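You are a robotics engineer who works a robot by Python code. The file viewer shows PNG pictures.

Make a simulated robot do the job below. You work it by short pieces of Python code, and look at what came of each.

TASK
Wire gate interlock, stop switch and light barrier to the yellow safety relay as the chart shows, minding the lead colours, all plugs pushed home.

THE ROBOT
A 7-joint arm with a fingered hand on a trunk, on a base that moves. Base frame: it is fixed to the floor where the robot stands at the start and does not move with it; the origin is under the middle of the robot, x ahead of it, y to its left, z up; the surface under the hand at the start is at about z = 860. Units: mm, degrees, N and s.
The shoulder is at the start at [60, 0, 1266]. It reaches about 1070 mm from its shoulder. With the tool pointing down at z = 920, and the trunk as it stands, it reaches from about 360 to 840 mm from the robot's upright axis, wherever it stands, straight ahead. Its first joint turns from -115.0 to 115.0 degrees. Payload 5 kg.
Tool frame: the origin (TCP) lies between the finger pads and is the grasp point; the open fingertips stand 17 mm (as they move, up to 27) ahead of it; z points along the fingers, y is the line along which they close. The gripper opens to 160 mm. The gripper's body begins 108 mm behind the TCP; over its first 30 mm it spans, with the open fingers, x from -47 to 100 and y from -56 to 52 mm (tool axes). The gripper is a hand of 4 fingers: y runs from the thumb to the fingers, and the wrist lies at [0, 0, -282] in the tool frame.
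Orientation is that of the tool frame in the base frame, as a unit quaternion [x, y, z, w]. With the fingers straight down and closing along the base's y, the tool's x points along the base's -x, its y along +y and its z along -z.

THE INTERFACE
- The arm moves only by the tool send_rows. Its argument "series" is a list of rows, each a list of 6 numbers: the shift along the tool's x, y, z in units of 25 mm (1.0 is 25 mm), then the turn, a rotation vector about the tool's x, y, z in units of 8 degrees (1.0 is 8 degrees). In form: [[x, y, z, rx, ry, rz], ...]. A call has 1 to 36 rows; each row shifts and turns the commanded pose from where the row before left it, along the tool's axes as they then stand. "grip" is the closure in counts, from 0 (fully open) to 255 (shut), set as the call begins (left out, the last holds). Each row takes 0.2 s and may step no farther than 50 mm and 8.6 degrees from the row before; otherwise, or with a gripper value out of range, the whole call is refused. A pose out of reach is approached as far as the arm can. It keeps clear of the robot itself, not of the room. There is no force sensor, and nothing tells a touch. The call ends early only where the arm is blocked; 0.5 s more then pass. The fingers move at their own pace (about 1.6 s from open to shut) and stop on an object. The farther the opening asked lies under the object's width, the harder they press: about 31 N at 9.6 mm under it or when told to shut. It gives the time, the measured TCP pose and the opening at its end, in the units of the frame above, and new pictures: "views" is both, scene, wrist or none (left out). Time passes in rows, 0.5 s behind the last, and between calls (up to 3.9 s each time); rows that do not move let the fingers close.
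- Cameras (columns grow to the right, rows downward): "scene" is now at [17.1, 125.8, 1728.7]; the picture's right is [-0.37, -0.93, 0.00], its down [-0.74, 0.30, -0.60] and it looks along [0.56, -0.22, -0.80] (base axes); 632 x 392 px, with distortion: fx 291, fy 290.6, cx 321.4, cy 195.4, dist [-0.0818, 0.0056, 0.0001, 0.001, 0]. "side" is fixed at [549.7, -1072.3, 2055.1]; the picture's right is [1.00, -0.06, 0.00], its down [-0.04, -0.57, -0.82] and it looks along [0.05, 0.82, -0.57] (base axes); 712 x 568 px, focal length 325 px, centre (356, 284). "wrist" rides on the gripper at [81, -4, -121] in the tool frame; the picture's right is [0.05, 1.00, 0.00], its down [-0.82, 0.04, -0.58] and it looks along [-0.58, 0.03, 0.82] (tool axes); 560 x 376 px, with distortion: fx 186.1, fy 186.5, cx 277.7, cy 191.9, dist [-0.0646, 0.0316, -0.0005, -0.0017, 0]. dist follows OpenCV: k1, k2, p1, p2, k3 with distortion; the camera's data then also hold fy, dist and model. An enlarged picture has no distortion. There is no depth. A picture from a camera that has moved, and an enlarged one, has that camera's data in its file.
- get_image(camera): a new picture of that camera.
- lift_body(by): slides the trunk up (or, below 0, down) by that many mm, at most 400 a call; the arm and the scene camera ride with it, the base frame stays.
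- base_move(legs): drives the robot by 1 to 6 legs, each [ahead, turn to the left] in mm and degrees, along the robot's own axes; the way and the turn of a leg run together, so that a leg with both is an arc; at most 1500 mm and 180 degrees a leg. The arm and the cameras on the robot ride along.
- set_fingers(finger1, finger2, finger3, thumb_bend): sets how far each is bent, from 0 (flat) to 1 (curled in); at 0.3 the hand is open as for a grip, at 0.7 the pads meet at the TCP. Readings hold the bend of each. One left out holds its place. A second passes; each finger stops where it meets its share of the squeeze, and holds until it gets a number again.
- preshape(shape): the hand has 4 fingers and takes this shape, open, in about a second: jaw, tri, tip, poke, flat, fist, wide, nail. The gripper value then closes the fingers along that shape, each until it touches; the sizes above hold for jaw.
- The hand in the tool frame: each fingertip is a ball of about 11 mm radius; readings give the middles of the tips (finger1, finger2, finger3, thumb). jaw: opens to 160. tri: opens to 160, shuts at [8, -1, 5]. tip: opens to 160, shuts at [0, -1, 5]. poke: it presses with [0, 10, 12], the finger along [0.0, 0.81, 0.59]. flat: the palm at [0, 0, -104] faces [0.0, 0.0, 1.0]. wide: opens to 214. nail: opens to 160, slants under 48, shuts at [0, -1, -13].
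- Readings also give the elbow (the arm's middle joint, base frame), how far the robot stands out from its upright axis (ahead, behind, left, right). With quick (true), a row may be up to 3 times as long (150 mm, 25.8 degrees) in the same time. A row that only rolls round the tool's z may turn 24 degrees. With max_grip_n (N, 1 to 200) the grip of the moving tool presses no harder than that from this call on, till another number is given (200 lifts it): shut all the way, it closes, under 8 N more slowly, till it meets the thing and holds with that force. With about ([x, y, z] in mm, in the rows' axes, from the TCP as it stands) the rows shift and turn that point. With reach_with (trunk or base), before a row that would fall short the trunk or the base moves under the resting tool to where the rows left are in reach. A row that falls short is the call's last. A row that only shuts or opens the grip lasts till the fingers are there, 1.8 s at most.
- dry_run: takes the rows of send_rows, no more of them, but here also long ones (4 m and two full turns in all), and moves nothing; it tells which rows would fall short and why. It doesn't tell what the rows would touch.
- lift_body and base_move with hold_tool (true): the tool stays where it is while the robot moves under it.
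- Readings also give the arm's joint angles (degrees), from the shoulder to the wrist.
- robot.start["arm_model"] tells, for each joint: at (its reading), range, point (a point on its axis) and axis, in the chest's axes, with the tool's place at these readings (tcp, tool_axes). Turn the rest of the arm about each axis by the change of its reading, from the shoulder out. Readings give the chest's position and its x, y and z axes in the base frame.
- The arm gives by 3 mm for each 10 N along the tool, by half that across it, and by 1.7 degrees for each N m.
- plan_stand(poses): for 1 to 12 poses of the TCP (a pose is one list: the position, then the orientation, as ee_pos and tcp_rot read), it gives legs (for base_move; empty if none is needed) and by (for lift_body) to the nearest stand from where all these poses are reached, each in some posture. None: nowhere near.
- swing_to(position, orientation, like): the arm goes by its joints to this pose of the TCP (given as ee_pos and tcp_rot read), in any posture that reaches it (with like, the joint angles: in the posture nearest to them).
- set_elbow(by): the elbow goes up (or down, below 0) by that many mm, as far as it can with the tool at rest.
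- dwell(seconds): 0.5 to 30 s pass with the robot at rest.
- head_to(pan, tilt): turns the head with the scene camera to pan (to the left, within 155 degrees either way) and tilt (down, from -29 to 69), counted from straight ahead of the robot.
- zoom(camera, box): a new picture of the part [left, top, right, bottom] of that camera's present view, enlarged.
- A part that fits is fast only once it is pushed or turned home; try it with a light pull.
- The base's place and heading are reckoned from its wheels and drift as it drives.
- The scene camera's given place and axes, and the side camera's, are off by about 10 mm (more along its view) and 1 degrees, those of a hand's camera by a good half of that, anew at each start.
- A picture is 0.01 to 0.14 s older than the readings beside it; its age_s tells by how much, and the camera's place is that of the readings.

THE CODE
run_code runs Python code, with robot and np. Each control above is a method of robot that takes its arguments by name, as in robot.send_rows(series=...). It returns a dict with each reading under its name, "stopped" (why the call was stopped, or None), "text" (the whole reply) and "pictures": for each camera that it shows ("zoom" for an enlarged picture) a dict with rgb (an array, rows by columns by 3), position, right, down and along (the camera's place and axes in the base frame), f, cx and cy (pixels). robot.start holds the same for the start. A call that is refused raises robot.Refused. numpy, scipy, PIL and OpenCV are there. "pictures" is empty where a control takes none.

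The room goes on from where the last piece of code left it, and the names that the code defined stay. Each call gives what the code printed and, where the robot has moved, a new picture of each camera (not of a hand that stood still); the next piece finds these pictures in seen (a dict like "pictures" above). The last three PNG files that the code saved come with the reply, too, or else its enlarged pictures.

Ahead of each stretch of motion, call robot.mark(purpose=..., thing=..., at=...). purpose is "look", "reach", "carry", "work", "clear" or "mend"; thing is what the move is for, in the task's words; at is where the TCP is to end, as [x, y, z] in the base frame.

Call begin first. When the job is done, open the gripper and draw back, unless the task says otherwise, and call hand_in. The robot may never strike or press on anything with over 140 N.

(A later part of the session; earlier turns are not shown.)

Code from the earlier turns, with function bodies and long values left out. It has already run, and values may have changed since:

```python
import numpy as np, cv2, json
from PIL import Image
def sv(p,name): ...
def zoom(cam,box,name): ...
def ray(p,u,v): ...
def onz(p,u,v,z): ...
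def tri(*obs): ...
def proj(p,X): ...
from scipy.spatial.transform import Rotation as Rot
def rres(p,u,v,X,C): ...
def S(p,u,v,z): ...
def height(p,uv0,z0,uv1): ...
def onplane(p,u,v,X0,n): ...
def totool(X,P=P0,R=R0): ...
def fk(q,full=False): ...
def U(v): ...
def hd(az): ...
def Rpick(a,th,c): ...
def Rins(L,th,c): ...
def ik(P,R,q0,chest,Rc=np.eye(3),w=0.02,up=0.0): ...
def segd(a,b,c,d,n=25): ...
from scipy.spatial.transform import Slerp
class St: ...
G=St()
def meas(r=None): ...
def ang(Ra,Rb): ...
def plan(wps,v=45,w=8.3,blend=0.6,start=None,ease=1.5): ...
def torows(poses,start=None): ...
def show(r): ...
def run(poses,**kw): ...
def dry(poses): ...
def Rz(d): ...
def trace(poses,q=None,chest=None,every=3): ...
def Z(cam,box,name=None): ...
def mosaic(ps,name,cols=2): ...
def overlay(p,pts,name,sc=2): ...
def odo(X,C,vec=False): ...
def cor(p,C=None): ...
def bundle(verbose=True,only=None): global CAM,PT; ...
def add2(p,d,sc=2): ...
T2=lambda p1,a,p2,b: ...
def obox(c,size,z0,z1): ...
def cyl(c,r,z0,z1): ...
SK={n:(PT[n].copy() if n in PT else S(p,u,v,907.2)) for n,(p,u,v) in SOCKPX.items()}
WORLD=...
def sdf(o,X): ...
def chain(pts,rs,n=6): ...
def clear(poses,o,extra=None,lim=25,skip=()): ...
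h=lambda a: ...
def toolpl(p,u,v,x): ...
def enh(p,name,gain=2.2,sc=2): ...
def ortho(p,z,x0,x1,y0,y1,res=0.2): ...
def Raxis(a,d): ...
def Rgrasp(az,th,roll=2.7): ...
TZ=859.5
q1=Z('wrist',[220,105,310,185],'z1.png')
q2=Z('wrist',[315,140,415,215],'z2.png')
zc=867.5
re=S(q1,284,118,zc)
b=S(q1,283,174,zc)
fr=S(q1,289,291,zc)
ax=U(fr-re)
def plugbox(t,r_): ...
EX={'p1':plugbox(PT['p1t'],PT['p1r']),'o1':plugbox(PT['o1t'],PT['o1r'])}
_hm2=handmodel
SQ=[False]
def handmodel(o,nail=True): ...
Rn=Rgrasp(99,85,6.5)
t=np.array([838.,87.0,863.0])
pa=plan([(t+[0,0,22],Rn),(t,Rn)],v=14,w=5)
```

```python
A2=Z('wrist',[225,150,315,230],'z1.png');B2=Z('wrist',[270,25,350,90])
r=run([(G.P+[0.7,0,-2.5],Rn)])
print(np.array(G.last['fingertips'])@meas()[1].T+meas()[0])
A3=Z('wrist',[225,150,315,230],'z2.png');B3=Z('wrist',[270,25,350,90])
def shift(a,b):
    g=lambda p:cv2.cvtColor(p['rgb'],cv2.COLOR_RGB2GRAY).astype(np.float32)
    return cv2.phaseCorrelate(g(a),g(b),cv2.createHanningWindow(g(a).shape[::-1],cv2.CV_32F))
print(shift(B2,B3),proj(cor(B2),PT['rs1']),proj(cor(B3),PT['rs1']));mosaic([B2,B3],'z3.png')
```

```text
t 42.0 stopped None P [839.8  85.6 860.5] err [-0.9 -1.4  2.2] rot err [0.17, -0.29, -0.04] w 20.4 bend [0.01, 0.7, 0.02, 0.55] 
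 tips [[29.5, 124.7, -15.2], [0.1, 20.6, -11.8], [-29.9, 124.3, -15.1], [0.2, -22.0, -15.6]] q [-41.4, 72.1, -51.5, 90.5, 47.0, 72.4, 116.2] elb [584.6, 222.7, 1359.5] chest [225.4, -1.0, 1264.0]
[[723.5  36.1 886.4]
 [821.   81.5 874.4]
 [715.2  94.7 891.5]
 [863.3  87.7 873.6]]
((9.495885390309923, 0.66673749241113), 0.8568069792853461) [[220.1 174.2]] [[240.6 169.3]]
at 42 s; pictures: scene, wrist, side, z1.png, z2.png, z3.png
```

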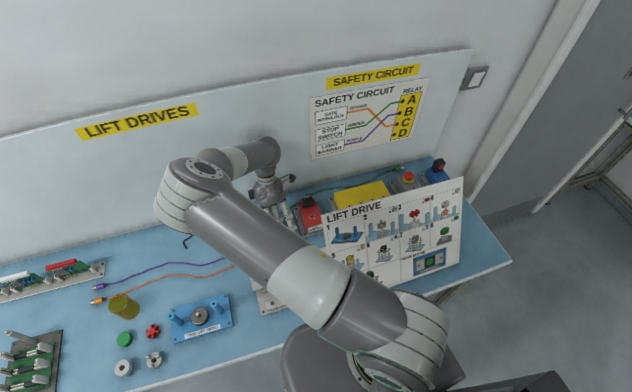

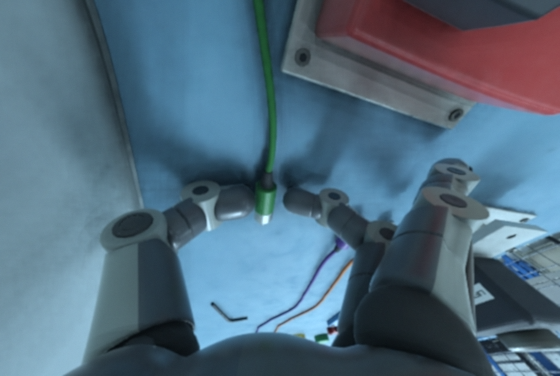

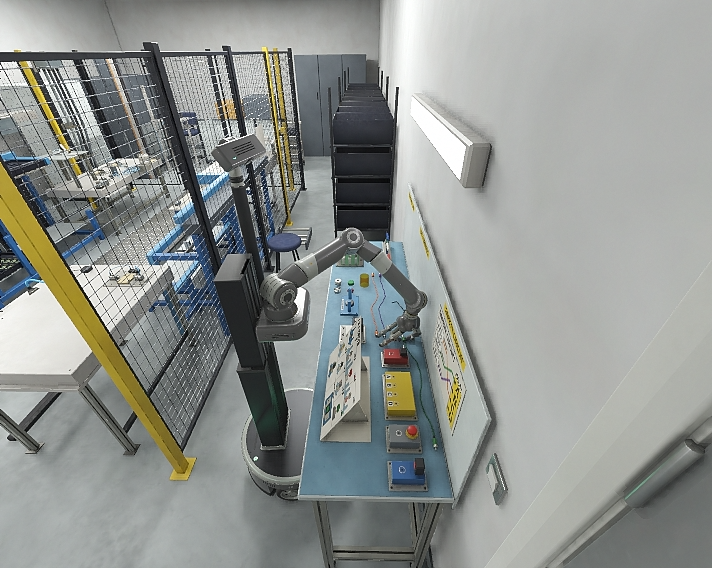

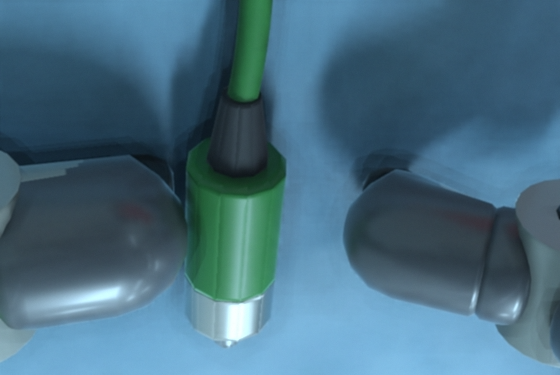

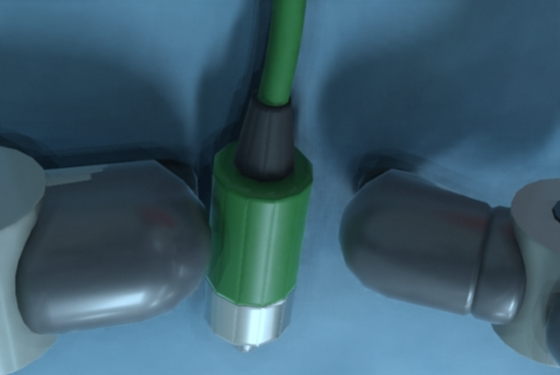

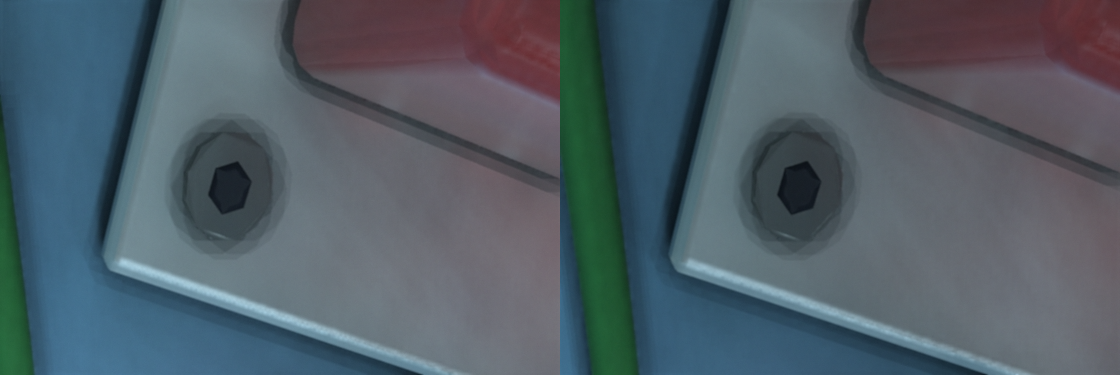

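```python
P,R=meas()
re=S(A3,270,100,zc);b=S(A3,264,170,zc);fr=S(A3,249,315,zc);print(re,b,fr,np.degrees(np.arctan2(*(fr-b)[[1,0]])),np.degrees(np.arctan2(*(fr-re)[[1,0]])))
print('edges',[np.degrees(np.arctan2(*(S(A3,*q,zc)-S(A3,*p,zc))[[1,0]])) for p,q in(((214,170),(207,315)),((314,185),(293,318)))])
print(totool(b,P,R),totool(fr,P,R))
```

```text
[844.7  65.1 867.5] [843.3  78.4 867.5] [840.1 112.3 867.5] 95.31848642518646 95.54455552346226
edges [np.float64(95.72991967547189), np.float64(95.03221009457403)]
[ 7.  -1.5 -7.9] [-26.9  -3.7  -5.1]
at 42 s; pictures: none, as the robot has not moved
```

```python
Rn=Rz(-3)@Rn;Pq=G.P+[1.5,1.5,0]
r=run([(Pq,Rn)]*8,grip=255,max_grip_n=5)
print(np.array(G.last['fingertips'])@meas()[1].T+meas()[0])
A4=Z('wrist',[225,150,315,230],'z1.png')
```

```text
t 43.7 stopped None P [842.2  88.1 859. ] err [ 0.  -0.4  0.7] rot err [-0.28, 0.05, -0.09] w 12.0 bend [0.15, 0.73, 0.18, 0.57] 
 tips [[29.3, 106.7, -1.0], [0.5, 14.6, -12.4], [-29.6, 104.4, -0.3], [0.3, -17.2, -15.9]] q [-41.6, 72.6, -52.1, 89.9, 47.1, 73.2, 119.3] elb [588.8, 227.1, 1356.5] chest [225.5, -1.0, 1264.0]
[[739.6  48.1 869.8]
 [829.3  85.2 872.9]
 [736.3 106.8 873.7]
 [861.2  88.4 872.7]]
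at 44 s; pictures: scene, wrist, side, z1.png
```

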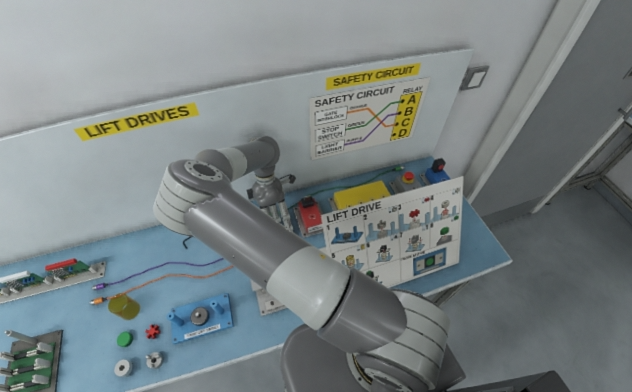

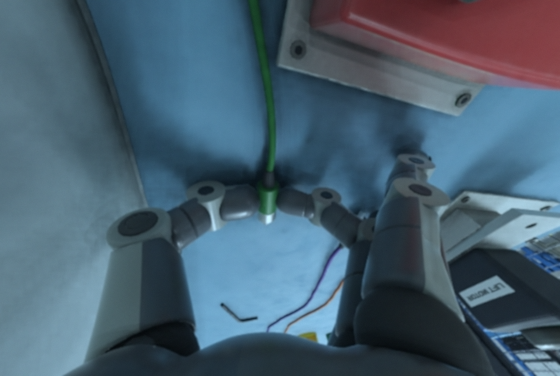

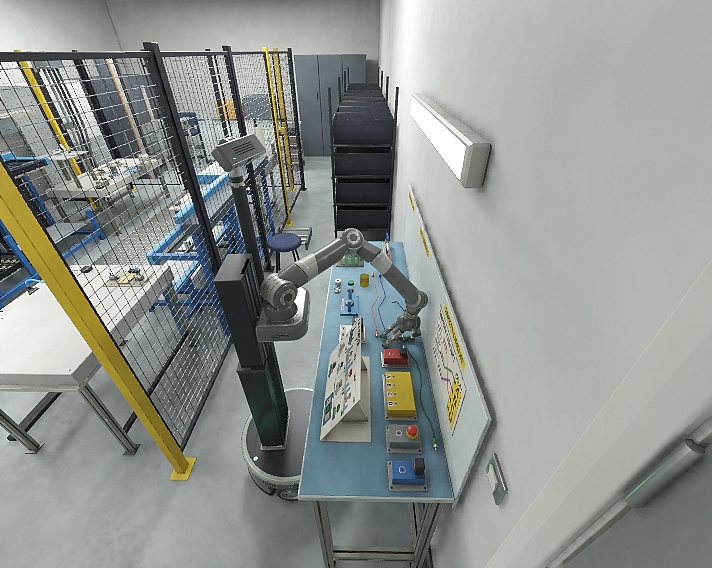

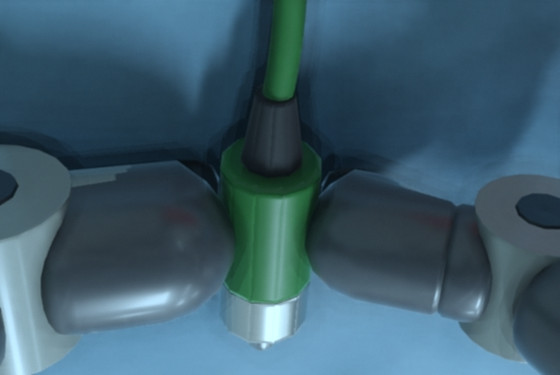

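```python
robot.mark(purpose='carry',thing='green lead, out from behind the boxes and to relay socket A',at=[752,-172,935])
r=run([(G.P+[-0.1*d,0,d],G.R) for d in(8,16,24,32,40)])
A5=Z('wrist',[225,150,315,230],'z1.png')
o3_=Z('side',[385,305,440,355],'z3.png')
```

```text
t 45.1 stopped None P [837.7  86.3 898.1] err [-0.5 -2.2 -0.2] rot err [-0.28, 0.05, -0.09] w 10.9 bend [0.16, 0.73, 0.21, 0.58] 
 tips [[29.6, 106.0, -0.1], [0.5, 14.6, -12.4], [-30.4, 101.5, 1.1], [-0.9, -19.1, -15.5]] q [-42.9, 68.4, -53.9, 92.5, 43.6, 75.2, 118.9] elb [576.9, 226.3, 1385.6] chest [225.7, -0.9, 1264.0]
at 45 s; pictures: scene, wrist, side, z1.png, z3.png
```

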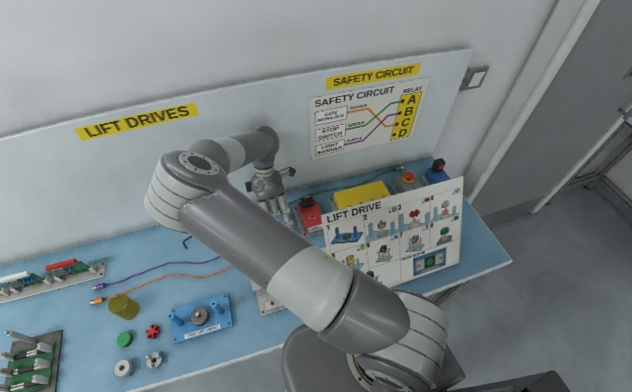

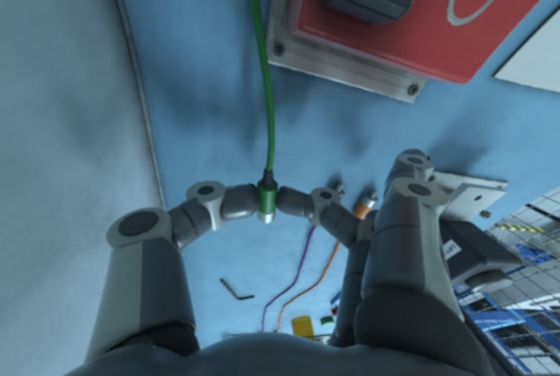

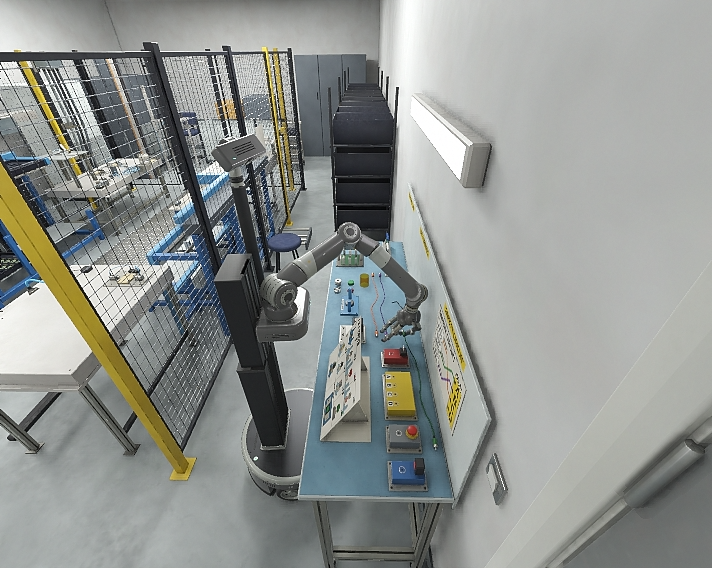

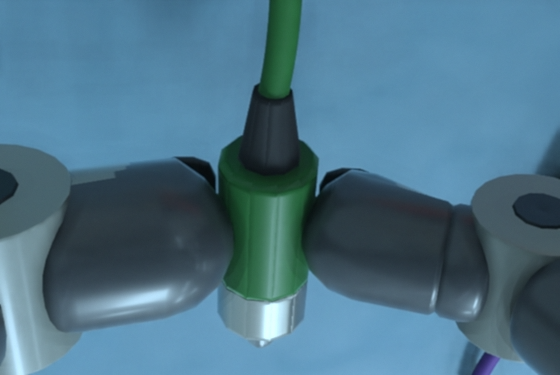

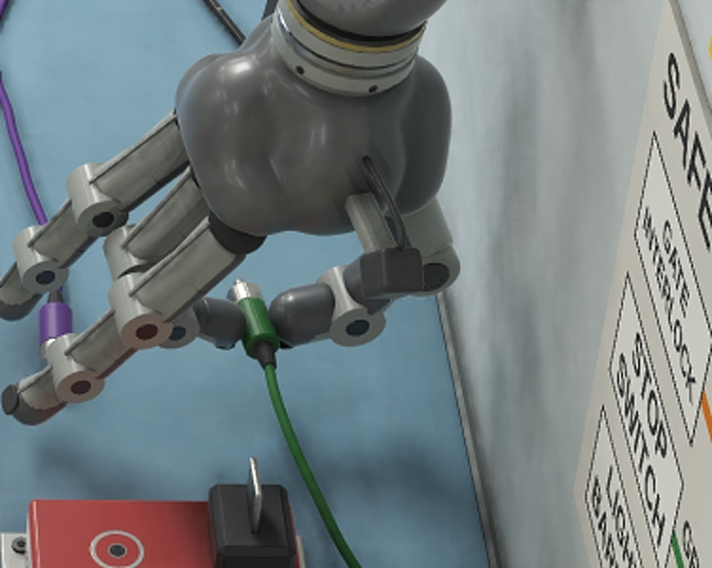

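```python
WORLD['lamp']=obox((940,150),(110,900),1790,1900);WORLD['roomwall']=obox(np.array([937.7,84])+hd(0)[:2]*80,(100,3000),800,2500)
SQ[0]=True
Rup=lambda al:Rgrasp(87,90-al,0)
pa=plan([([836,75,1010],Rup(12)),([838,-20,1330],Rup(40)),([836,-50,1490],Rup(55))],v=32,w=5,ease=3,blend=1.5)
clear(pa,12,lim=14);dry(pa);trace(pa,every=5)
```

```text
[(('wrist', 'wall'), (13.3, 0))]
23 every row is in reach
fingertips at the last pose, as now bent (base frame): [[728.0, -62.0, 1465.0], [819.0, -59.0, 1497.0], [734.0, -27.0, 1514.0], [853.0, -63.0, 1499.0]]
0 [838.  88. 903.] [-43.  68. -54.  93.  44.  75. 119.] e0.0 elb [ 575.  226. 1389.] card 247
5 [ 836.   66. 1033.] [-44.  54. -62. 102.  43.  83. 114.] e0.0 elb [ 542.  197. 1479.] card 223
10 [ 837.   25. 1180.] [-36.  43. -68.  96.  29. 107. 103.] e0.0 elb [ 530.  132. 1536.] card 227
15 [ 838.  -17. 1326.] [-23.  38. -67.  82.  12. 140.  88.] e0.0 elb [ 530.   62. 1560.] card 296
20 [ 836.  -46. 1470.] [  6.  30. -35.  62.  -9. 164.  86.] e0.0 elb [ 504.  -48. 1583.] card 407
22 [ 836.  -50. 1490.] [ 13.  30. -25.  58. -10. 164.  90.] e0.0 elb [ 498.  -68. 1583.] card 424
at 45 s; pictures: scene, wrist, side
```

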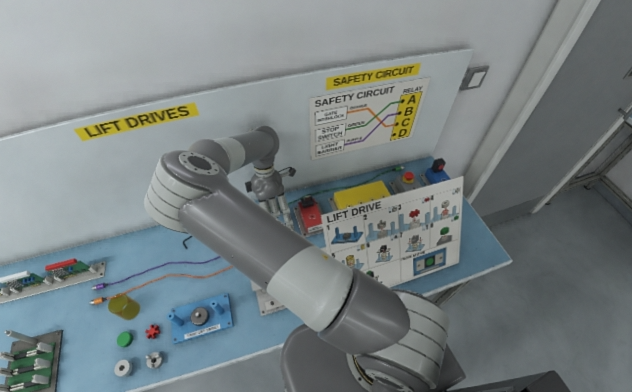

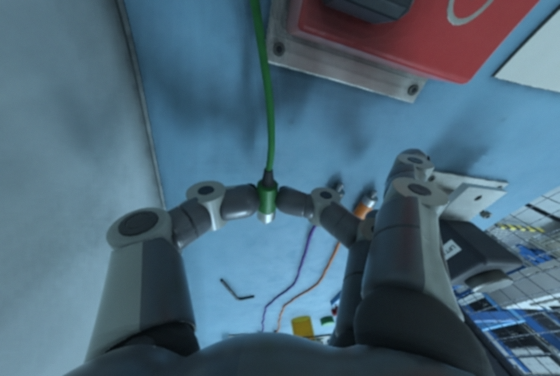

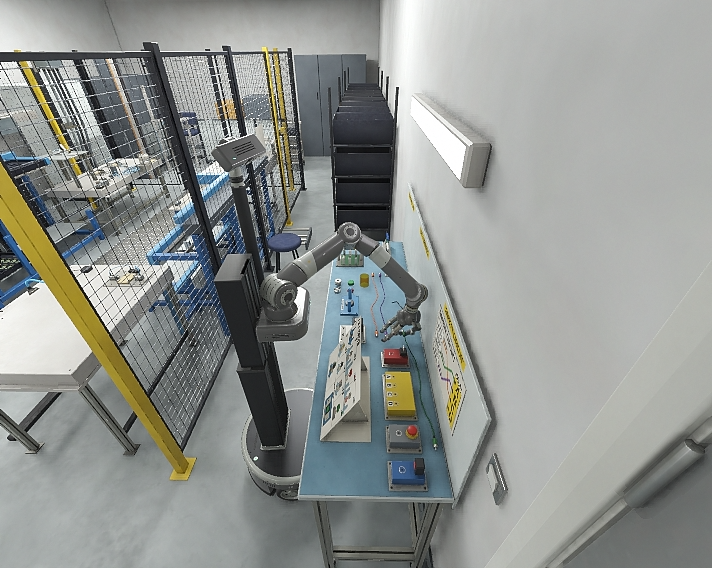

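```python
pa=plan([([836,80,1010],Rup(12)),([838,85,1200],Rup(35)),([838,130,1390],Rup(55)),([830,215,1475],Rup(60)),([822,255,1478],Rup(60))],v=28,w=5,ease=4,blend=1.5)
clear(pa,12,lim=14);dry(pa);q=trace(pa,every=5)
```

```text
[(('wrist', 'wall'), (12.8, 0))]
28 every row is in reach
fingertips at the last pose, as now bent (base frame): [[714.0, 246.0, 1452.0], [805.0, 245.0, 1484.0], [720.0, 276.0, 1503.0], [839.0, 241.0, 1485.0]]
0 [838.  88. 902.] [-43.  68. -54.  93.  44.  75. 119.] e0.0 elb [ 576.  227. 1388.] card 247
5 [ 837.   82. 1006.] [-45.  56. -60. 102.  44.  80. 116.] e0.0 elb [ 545.  209. 1464.] card 228
10 [ 837.   84. 1142.] [-41.  45. -66. 100.  37. 100. 108.] e0.0 elb [ 523.  160. 1527.] card 235
15 [ 838.  103. 1275.] [-38.  37. -67.  94.  29. 122. 102.] e0.0 elb [ 503.  120. 1563.] card 287
20 [ 836.  148. 1402.] [-38.  31. -67.  87.  27. 136. 105.] e0.0 elb [ 475.  101. 1588.] card 384
25 [ 824.  242. 1475.] [-49.  26. -68.  84.  37. 127. 123.] e0.0 elb [ 433.  112. 1606.] card 473
27 [ 822.  255. 1478.] [-50.  25. -68.  84.  38. 125. 126.] e0.0 elb [ 428.  113. 1607.] card 480
at 45 s; pictures: scene, wrist, side
```

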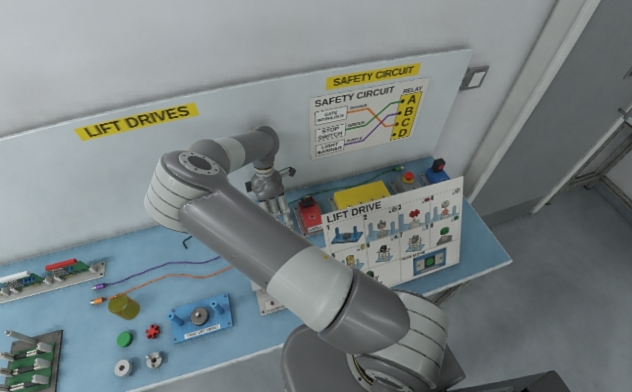

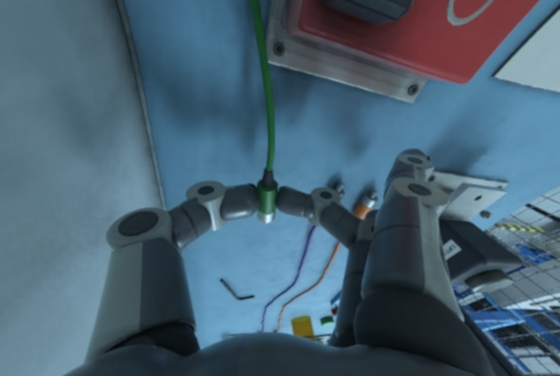

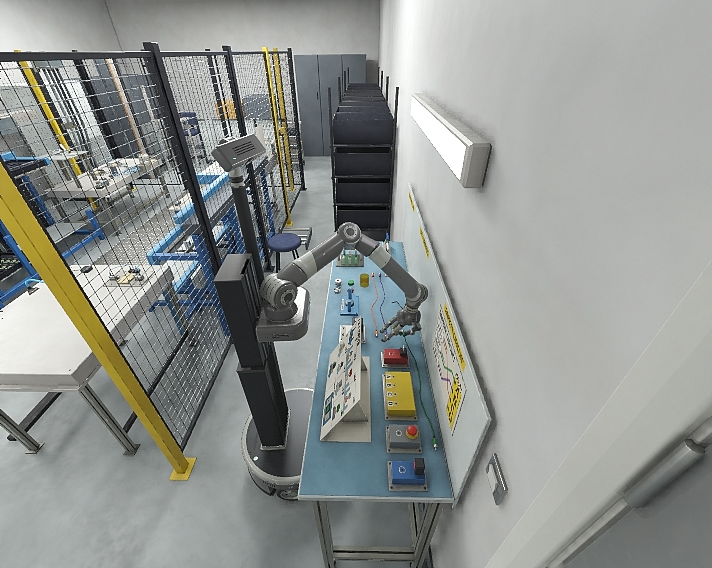

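```python
pa=plan([([836,80,1010],Rup(14)),([838,90,1240],Rup(40))],v=30,w=5,ease=2.5,blend=1.5)
r=run(pa)
A6=Z('wrist',[225,150,315,230],'z1.png')
o3_=Z('side',[370,230,500,460],'z3.png')
```

```text
t 48.3 stopped None P [ 836.7   89.  1241.3] err [-1.3 -1.   1.3] rot err [-0.2, 0.14, 0.03] w 9.6 bend [0.16, 0.72, 0.22, 0.58] 
 tips [[29.6, 106.0, -0.1], [-0.1, 14.7, -11.3], [-29.4, 99.6, 2.2], [-0.1, -17.7, -15.3]] q [-30.9, 32.4, -54.7, 95.9, 28.5, 107.4, 110.0] elb [497.3, 90.3, 1579.5] chest [225.5, 0.2, 1265.8]
at 48 s; pictures: scene, wrist, side, z1.png, z3.png
```

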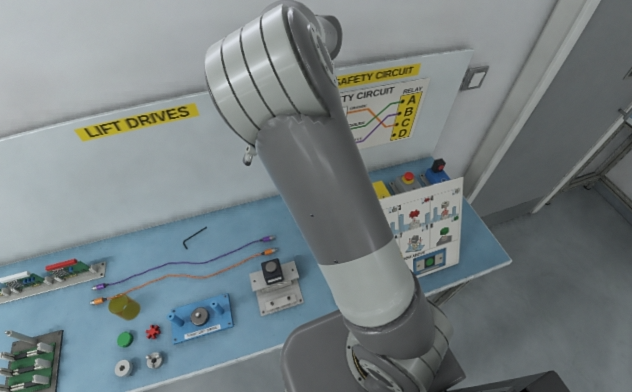

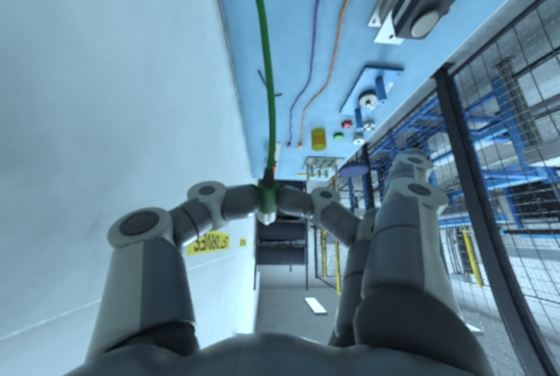

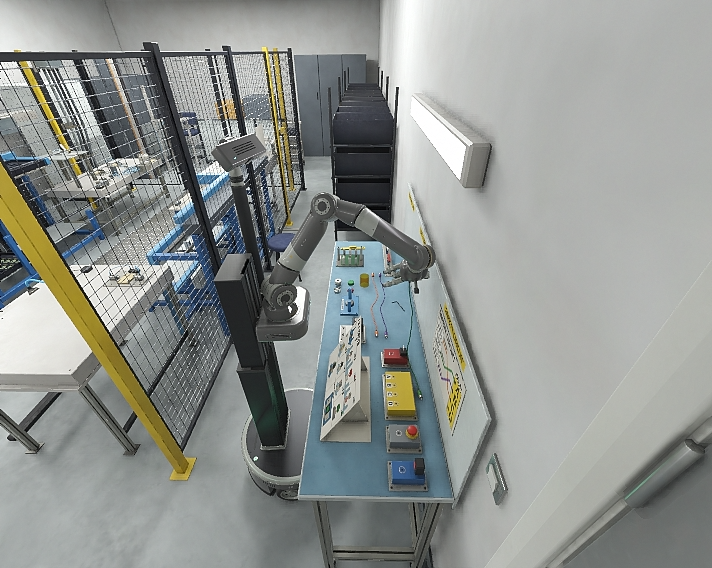

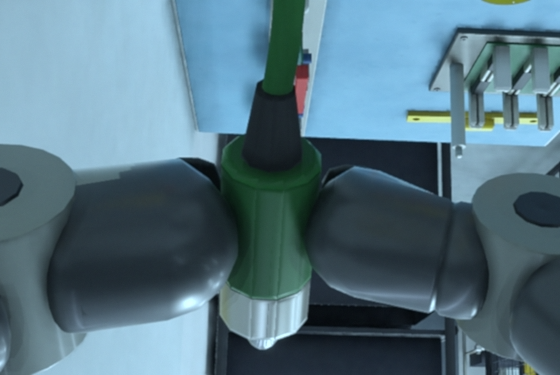

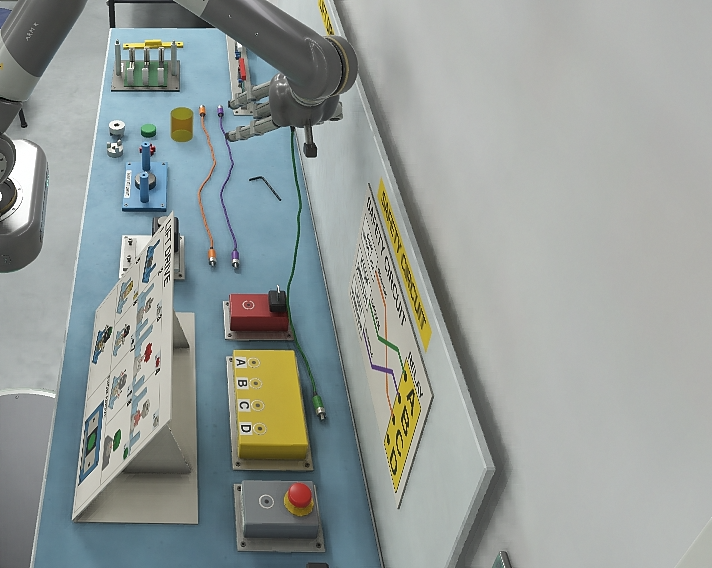

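```python
pa=plan([([840,135,1390],Rup(58)),([832,210,1462],Rup(65)),([824,255,1466],Rup(65))],v=22,w=5,ease=3,blend=1.5)
clear(pa,12,lim=14);r=run(pa)
A7=Z('wrist',[225,150,315,230],'z1.png')
o3_=Z('side',[350,180,480,380],'z3.png')
```

```text
[]
t 52.2 stopped None P [ 823.5  254.3 1466.1] err [-0.5 -0.7  0.1] rot err [0.22, -0.02, 0.01] w 9.5 bend [0.16, 0.72, 0.22, 0.58] 
 tips [[29.6, 106.0, -0.1], [-0.1, 14.7, -11.3], [-29.4, 99.6, 2.2], [-0.1, -17.7, -15.3]] q [-41.2, 20.4, -53.3, 88.5, 41.2, 116.5, 127.0] elb [421.4, 76.1, 1620.8] chest [225.6, 1.0, 1265.9]
at 52 s; pictures: scene, wrist, side, z1.png, z3.png
```

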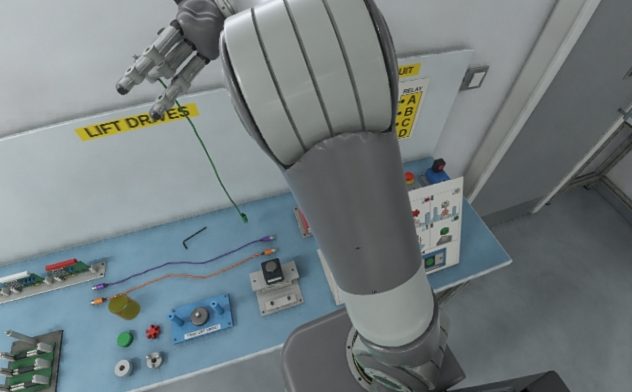

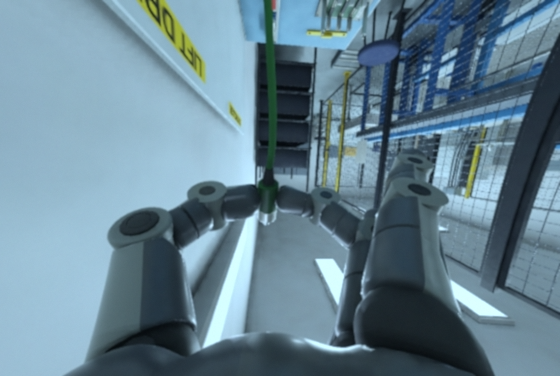

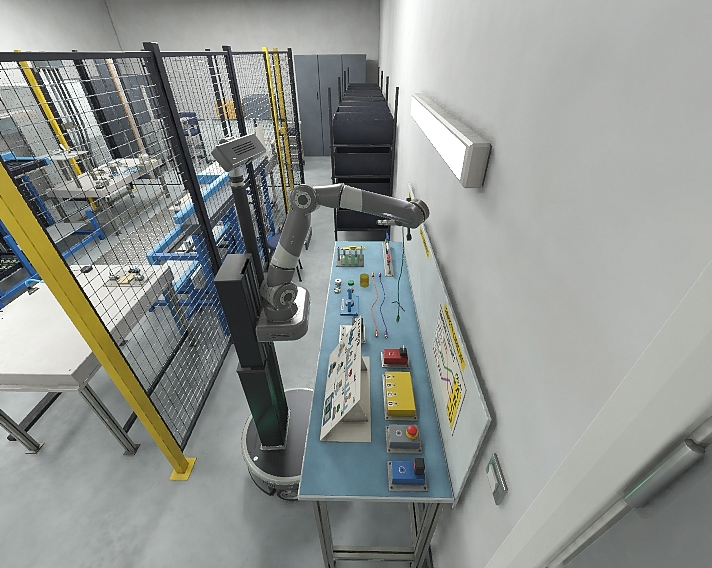

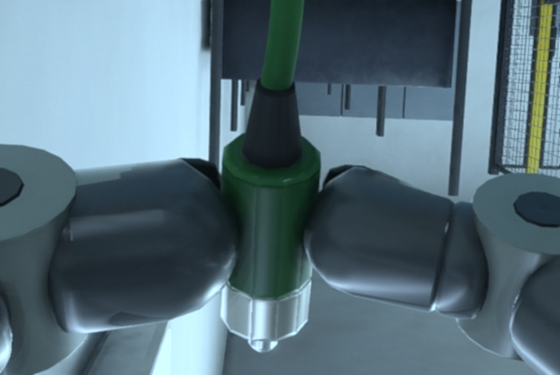

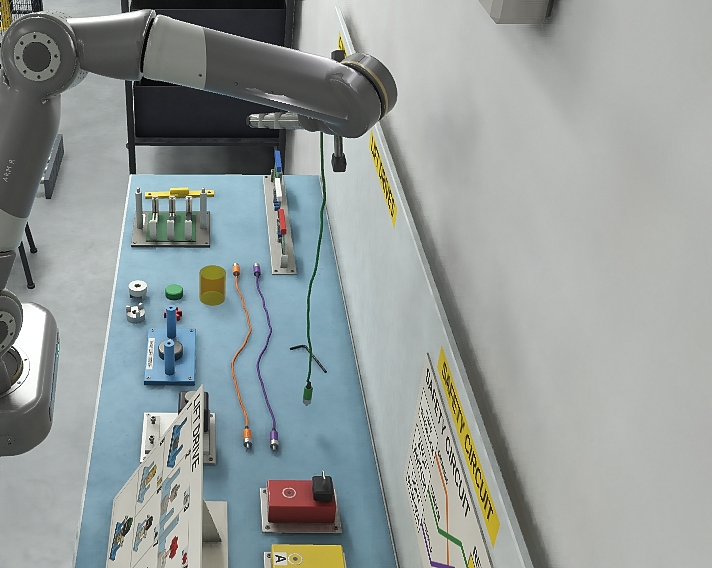

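```python
u1=Z('scene',[225,195,270,240],'z1.png');u2=Z('side',[385,300,415,330],'z2.png');u3=Z('scene',[110,40,200,130],'z3.png')
```

```text
at 57 s; pictures: z1.png, z2.png, z3.png
```

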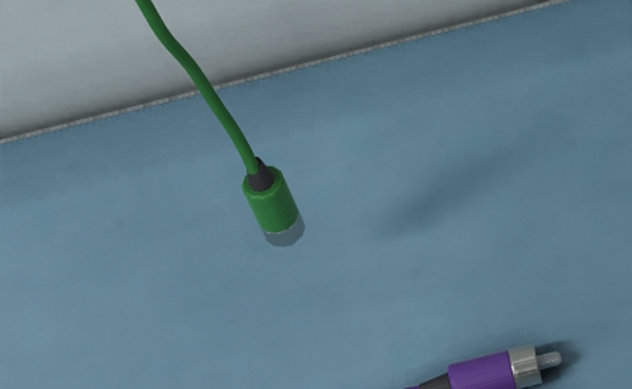

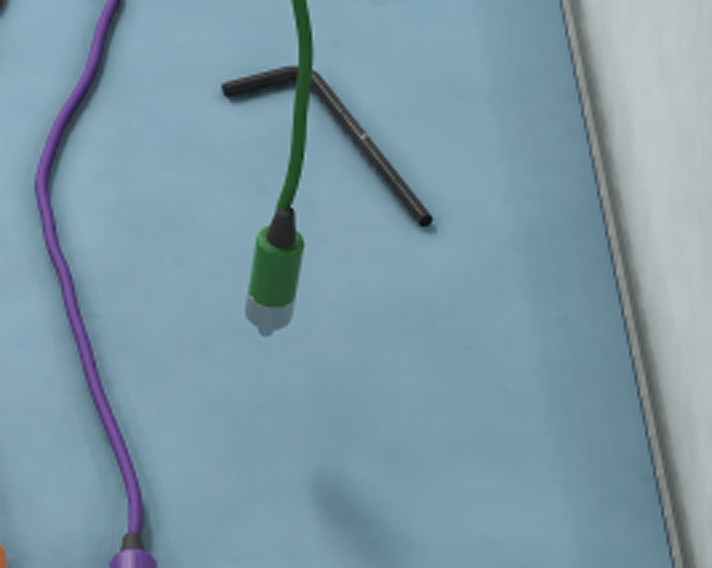

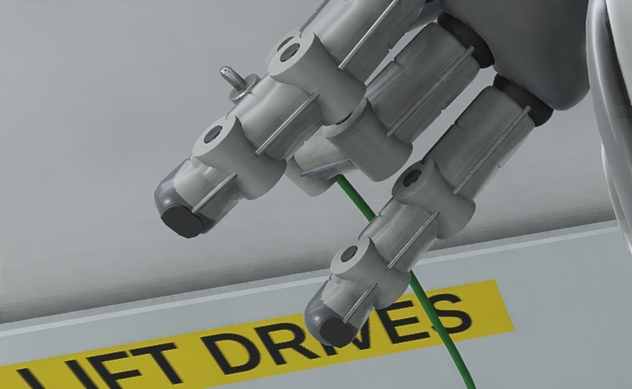

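```python
rr=tri((cor(u1),255,162),(cor(u2),286,210));ff=tri((cor(u1),285,229),(cor(u2),269,312));print(rr,ff,U(ff[0]-rr[0]).round(2).tolist())
print('allen',S(u2,227,90,862),S(u2,427,219,862))
def Rroll(R,d): return R@Rz(d)
Rtop=Rup(65);Rbot=Rins(hd(-90),70,-1)
print(ang(Rroll(Rtop,-180),Rbot))
def mix(s):
    Rb=Slerp([0,1],Rot.from_matrix([Rtop,Rroll(Rbot,180)]))(s).as_matrix();return Rroll(Rb,-180*s)
pa=plan([([822,250,1425],mix(0.02)),([812,190,1350],mix(0.2)),([798,100,1255],mix(0.45)),([780,0,1165],mix(0.72)),([762,-100,1080],mix(1))],v=25,w=7,ease=2.5,blend=1.5)
clear(pa,12,lim=30);dry(pa);q=trace(pa,every=4)
```

```text
(array([809.5, 180.2, 981.2]), [0.7, 0.7]) (array([806.3, 178.7, 939.8]), [0.5, 0.5]) [-0.08, -0.04, -1.0]
allen [827.1 387.9 862. ] [887.  311.6 862. ]
5.015964358713837
[]
29 every row is in reach
fingertips at the last pose, as now bent (base frame): [[868.0, -97.0, 1109.0], [776.0, -113.0, 1084.0], [861.0, -116.0, 1052.0], [743.0, -114.0, 1085.0]]
0 [ 824.  254. 1461.] [-41.  21. -53.  89.  41. 116. 126.] e0.0 elb [ 426.   81. 1620.] card 460
4 [ 817.  217. 1385.] [-38.  23. -53.  98.  41. 118.  92.] e0.0 elb [ 443.   83. 1612.] card 381
8 [ 808.  164. 1323.] [-31.  28. -53. 104.  37. 125.  49.] e0.0 elb [ 476.   78. 1596.] card 310
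12 [ 799.  108. 1264.] [-22.  34. -51. 106.  31. 132.   5.] e0.0 elb [ 518.   64. 1571.] card 247
16 [ 789.   51. 1211.] [-13.  41. -48. 106.  25. 139. -36.] e0.0 elb [ 559.   35. 1540.] card 196
20 [ 779.   -6. 1160.] [ -4.  48. -44. 103.  19. 143. -75.] e0.0 elb [ 593.   -6. 1504.] card 163
24 [ 769.  -62. 1112.] [   5.   55.  -41.   98.   14.  146. -110.] e0.0 elb [ 616.  -54. 1464.] card 153
28 [ 762. -100. 1080.] [  11.   60.  -38.   93.   11.  148. -133.] e0.0 elb [ 624.  -91. 1434.] card 150
at 61 s; pictures: scene, wrist, side
```

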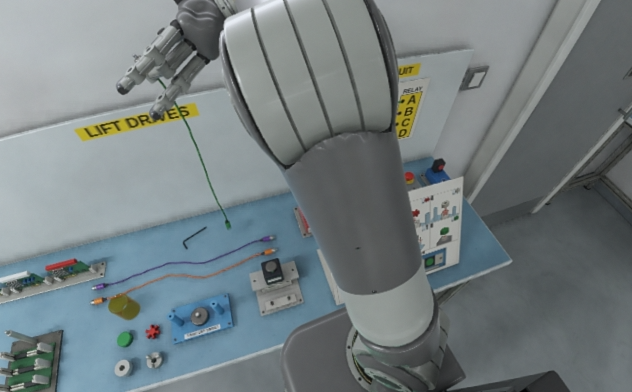

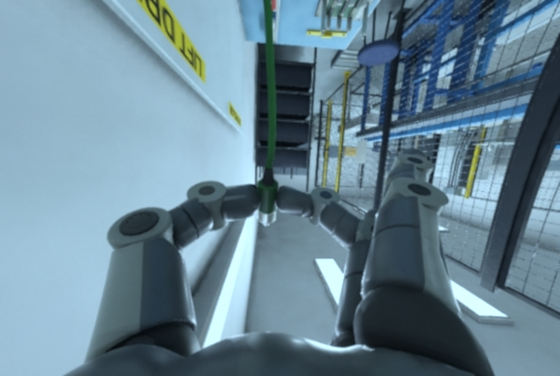

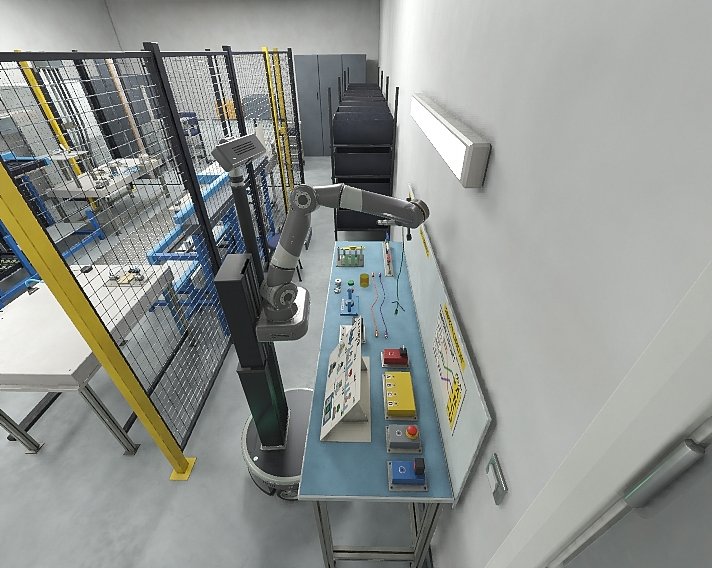

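```python
pa=plan([([836,296,1410],mix(0.0)),([836,280,1365],mix(0.03)),([826,205,1300],mix(0.22)),([808,110,1220],mix(0.47)),([784,5,1140],mix(0.74)),([762,-95,1065],mix(1))],v=24,w=7,ease=2.5,blend=1.2)
clear(pa,12,lim=20);print(len(pa));r=run(pa)
A8=Z('wrist',[225,150,315,230],'z1.png')
o3_=Z('side',[350,270,470,450],'z3.png')
```

```text
[]
32
t 69.8 stopped None P [ 761.4  -94.8 1065.6] err [-0.6  0.2  0.6] rot err [-0.05, 0.08, -0.11] w 9.1 bend [0.16, 0.72, 0.22, 0.58] 
 tips [[29.6, 106.0, -0.1], [-0.1, 14.7, -11.3], [-29.4, 99.6, 2.2], [-0.1, -17.7, -15.3]] q [37.2, 52.7, -1.0, 93.5, 15.3, 110.9, -99.0] elb [548.9, -200.0, 1467.3] chest [226.1, -0.6, 1264.7]
at 70 s; pictures: scene, wrist, side, z1.png, z3.png
```

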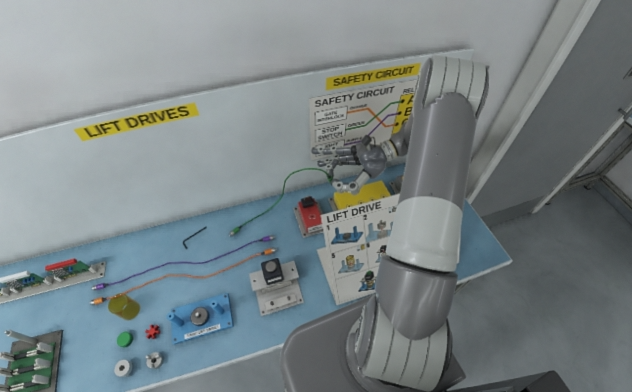

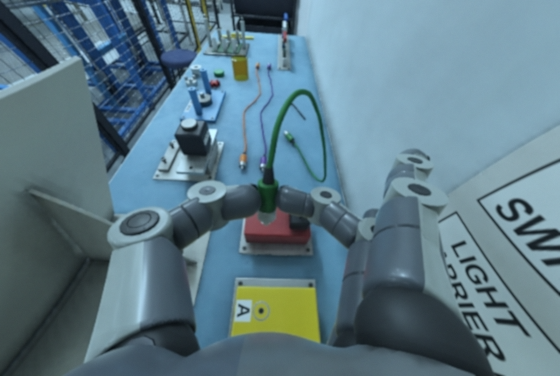

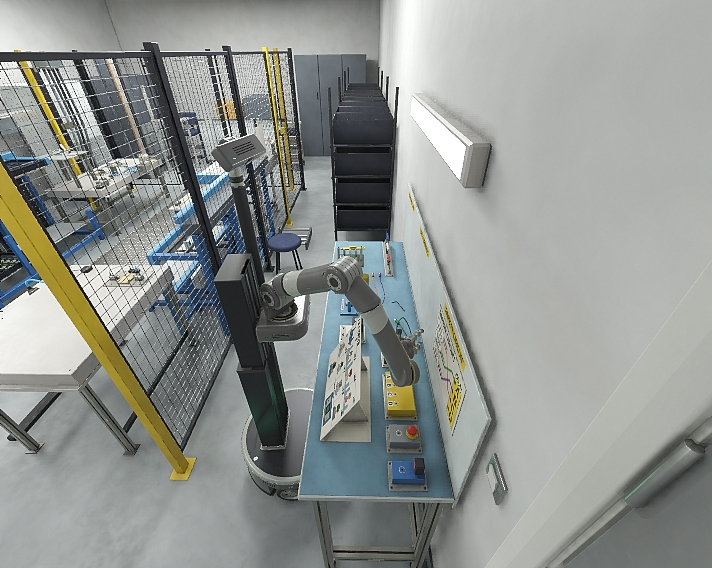

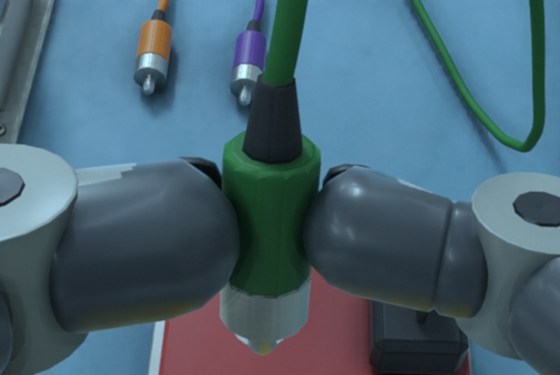

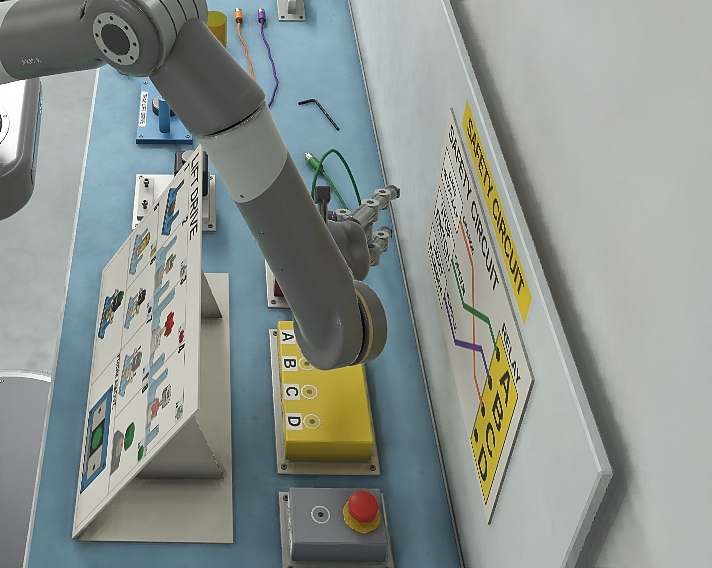

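```python
v1=Z('scene',[310,160,370,200],'z1.png');v2=Z('wrist',[220,270,330,345],'z2.png');v3=Z('wrist',[232,160,302,232],'z3.png')
overlay(v2,dict(SK,**PT),'z2.png');Image.fromarray(cv2.resize(v3['rgb'],None,fx=2,fy=2,interpolation=cv2.INTER_CUBIC)).save('z3.png');Image.fromarray(cv2.resize(v1['rgb'],None,fx=2,fy=2,interpolation=cv2.INTER_CUBIC)).save('z1.png')
```

```text
at 70 s; pictures: z2.png, z3.png, z1.png
```

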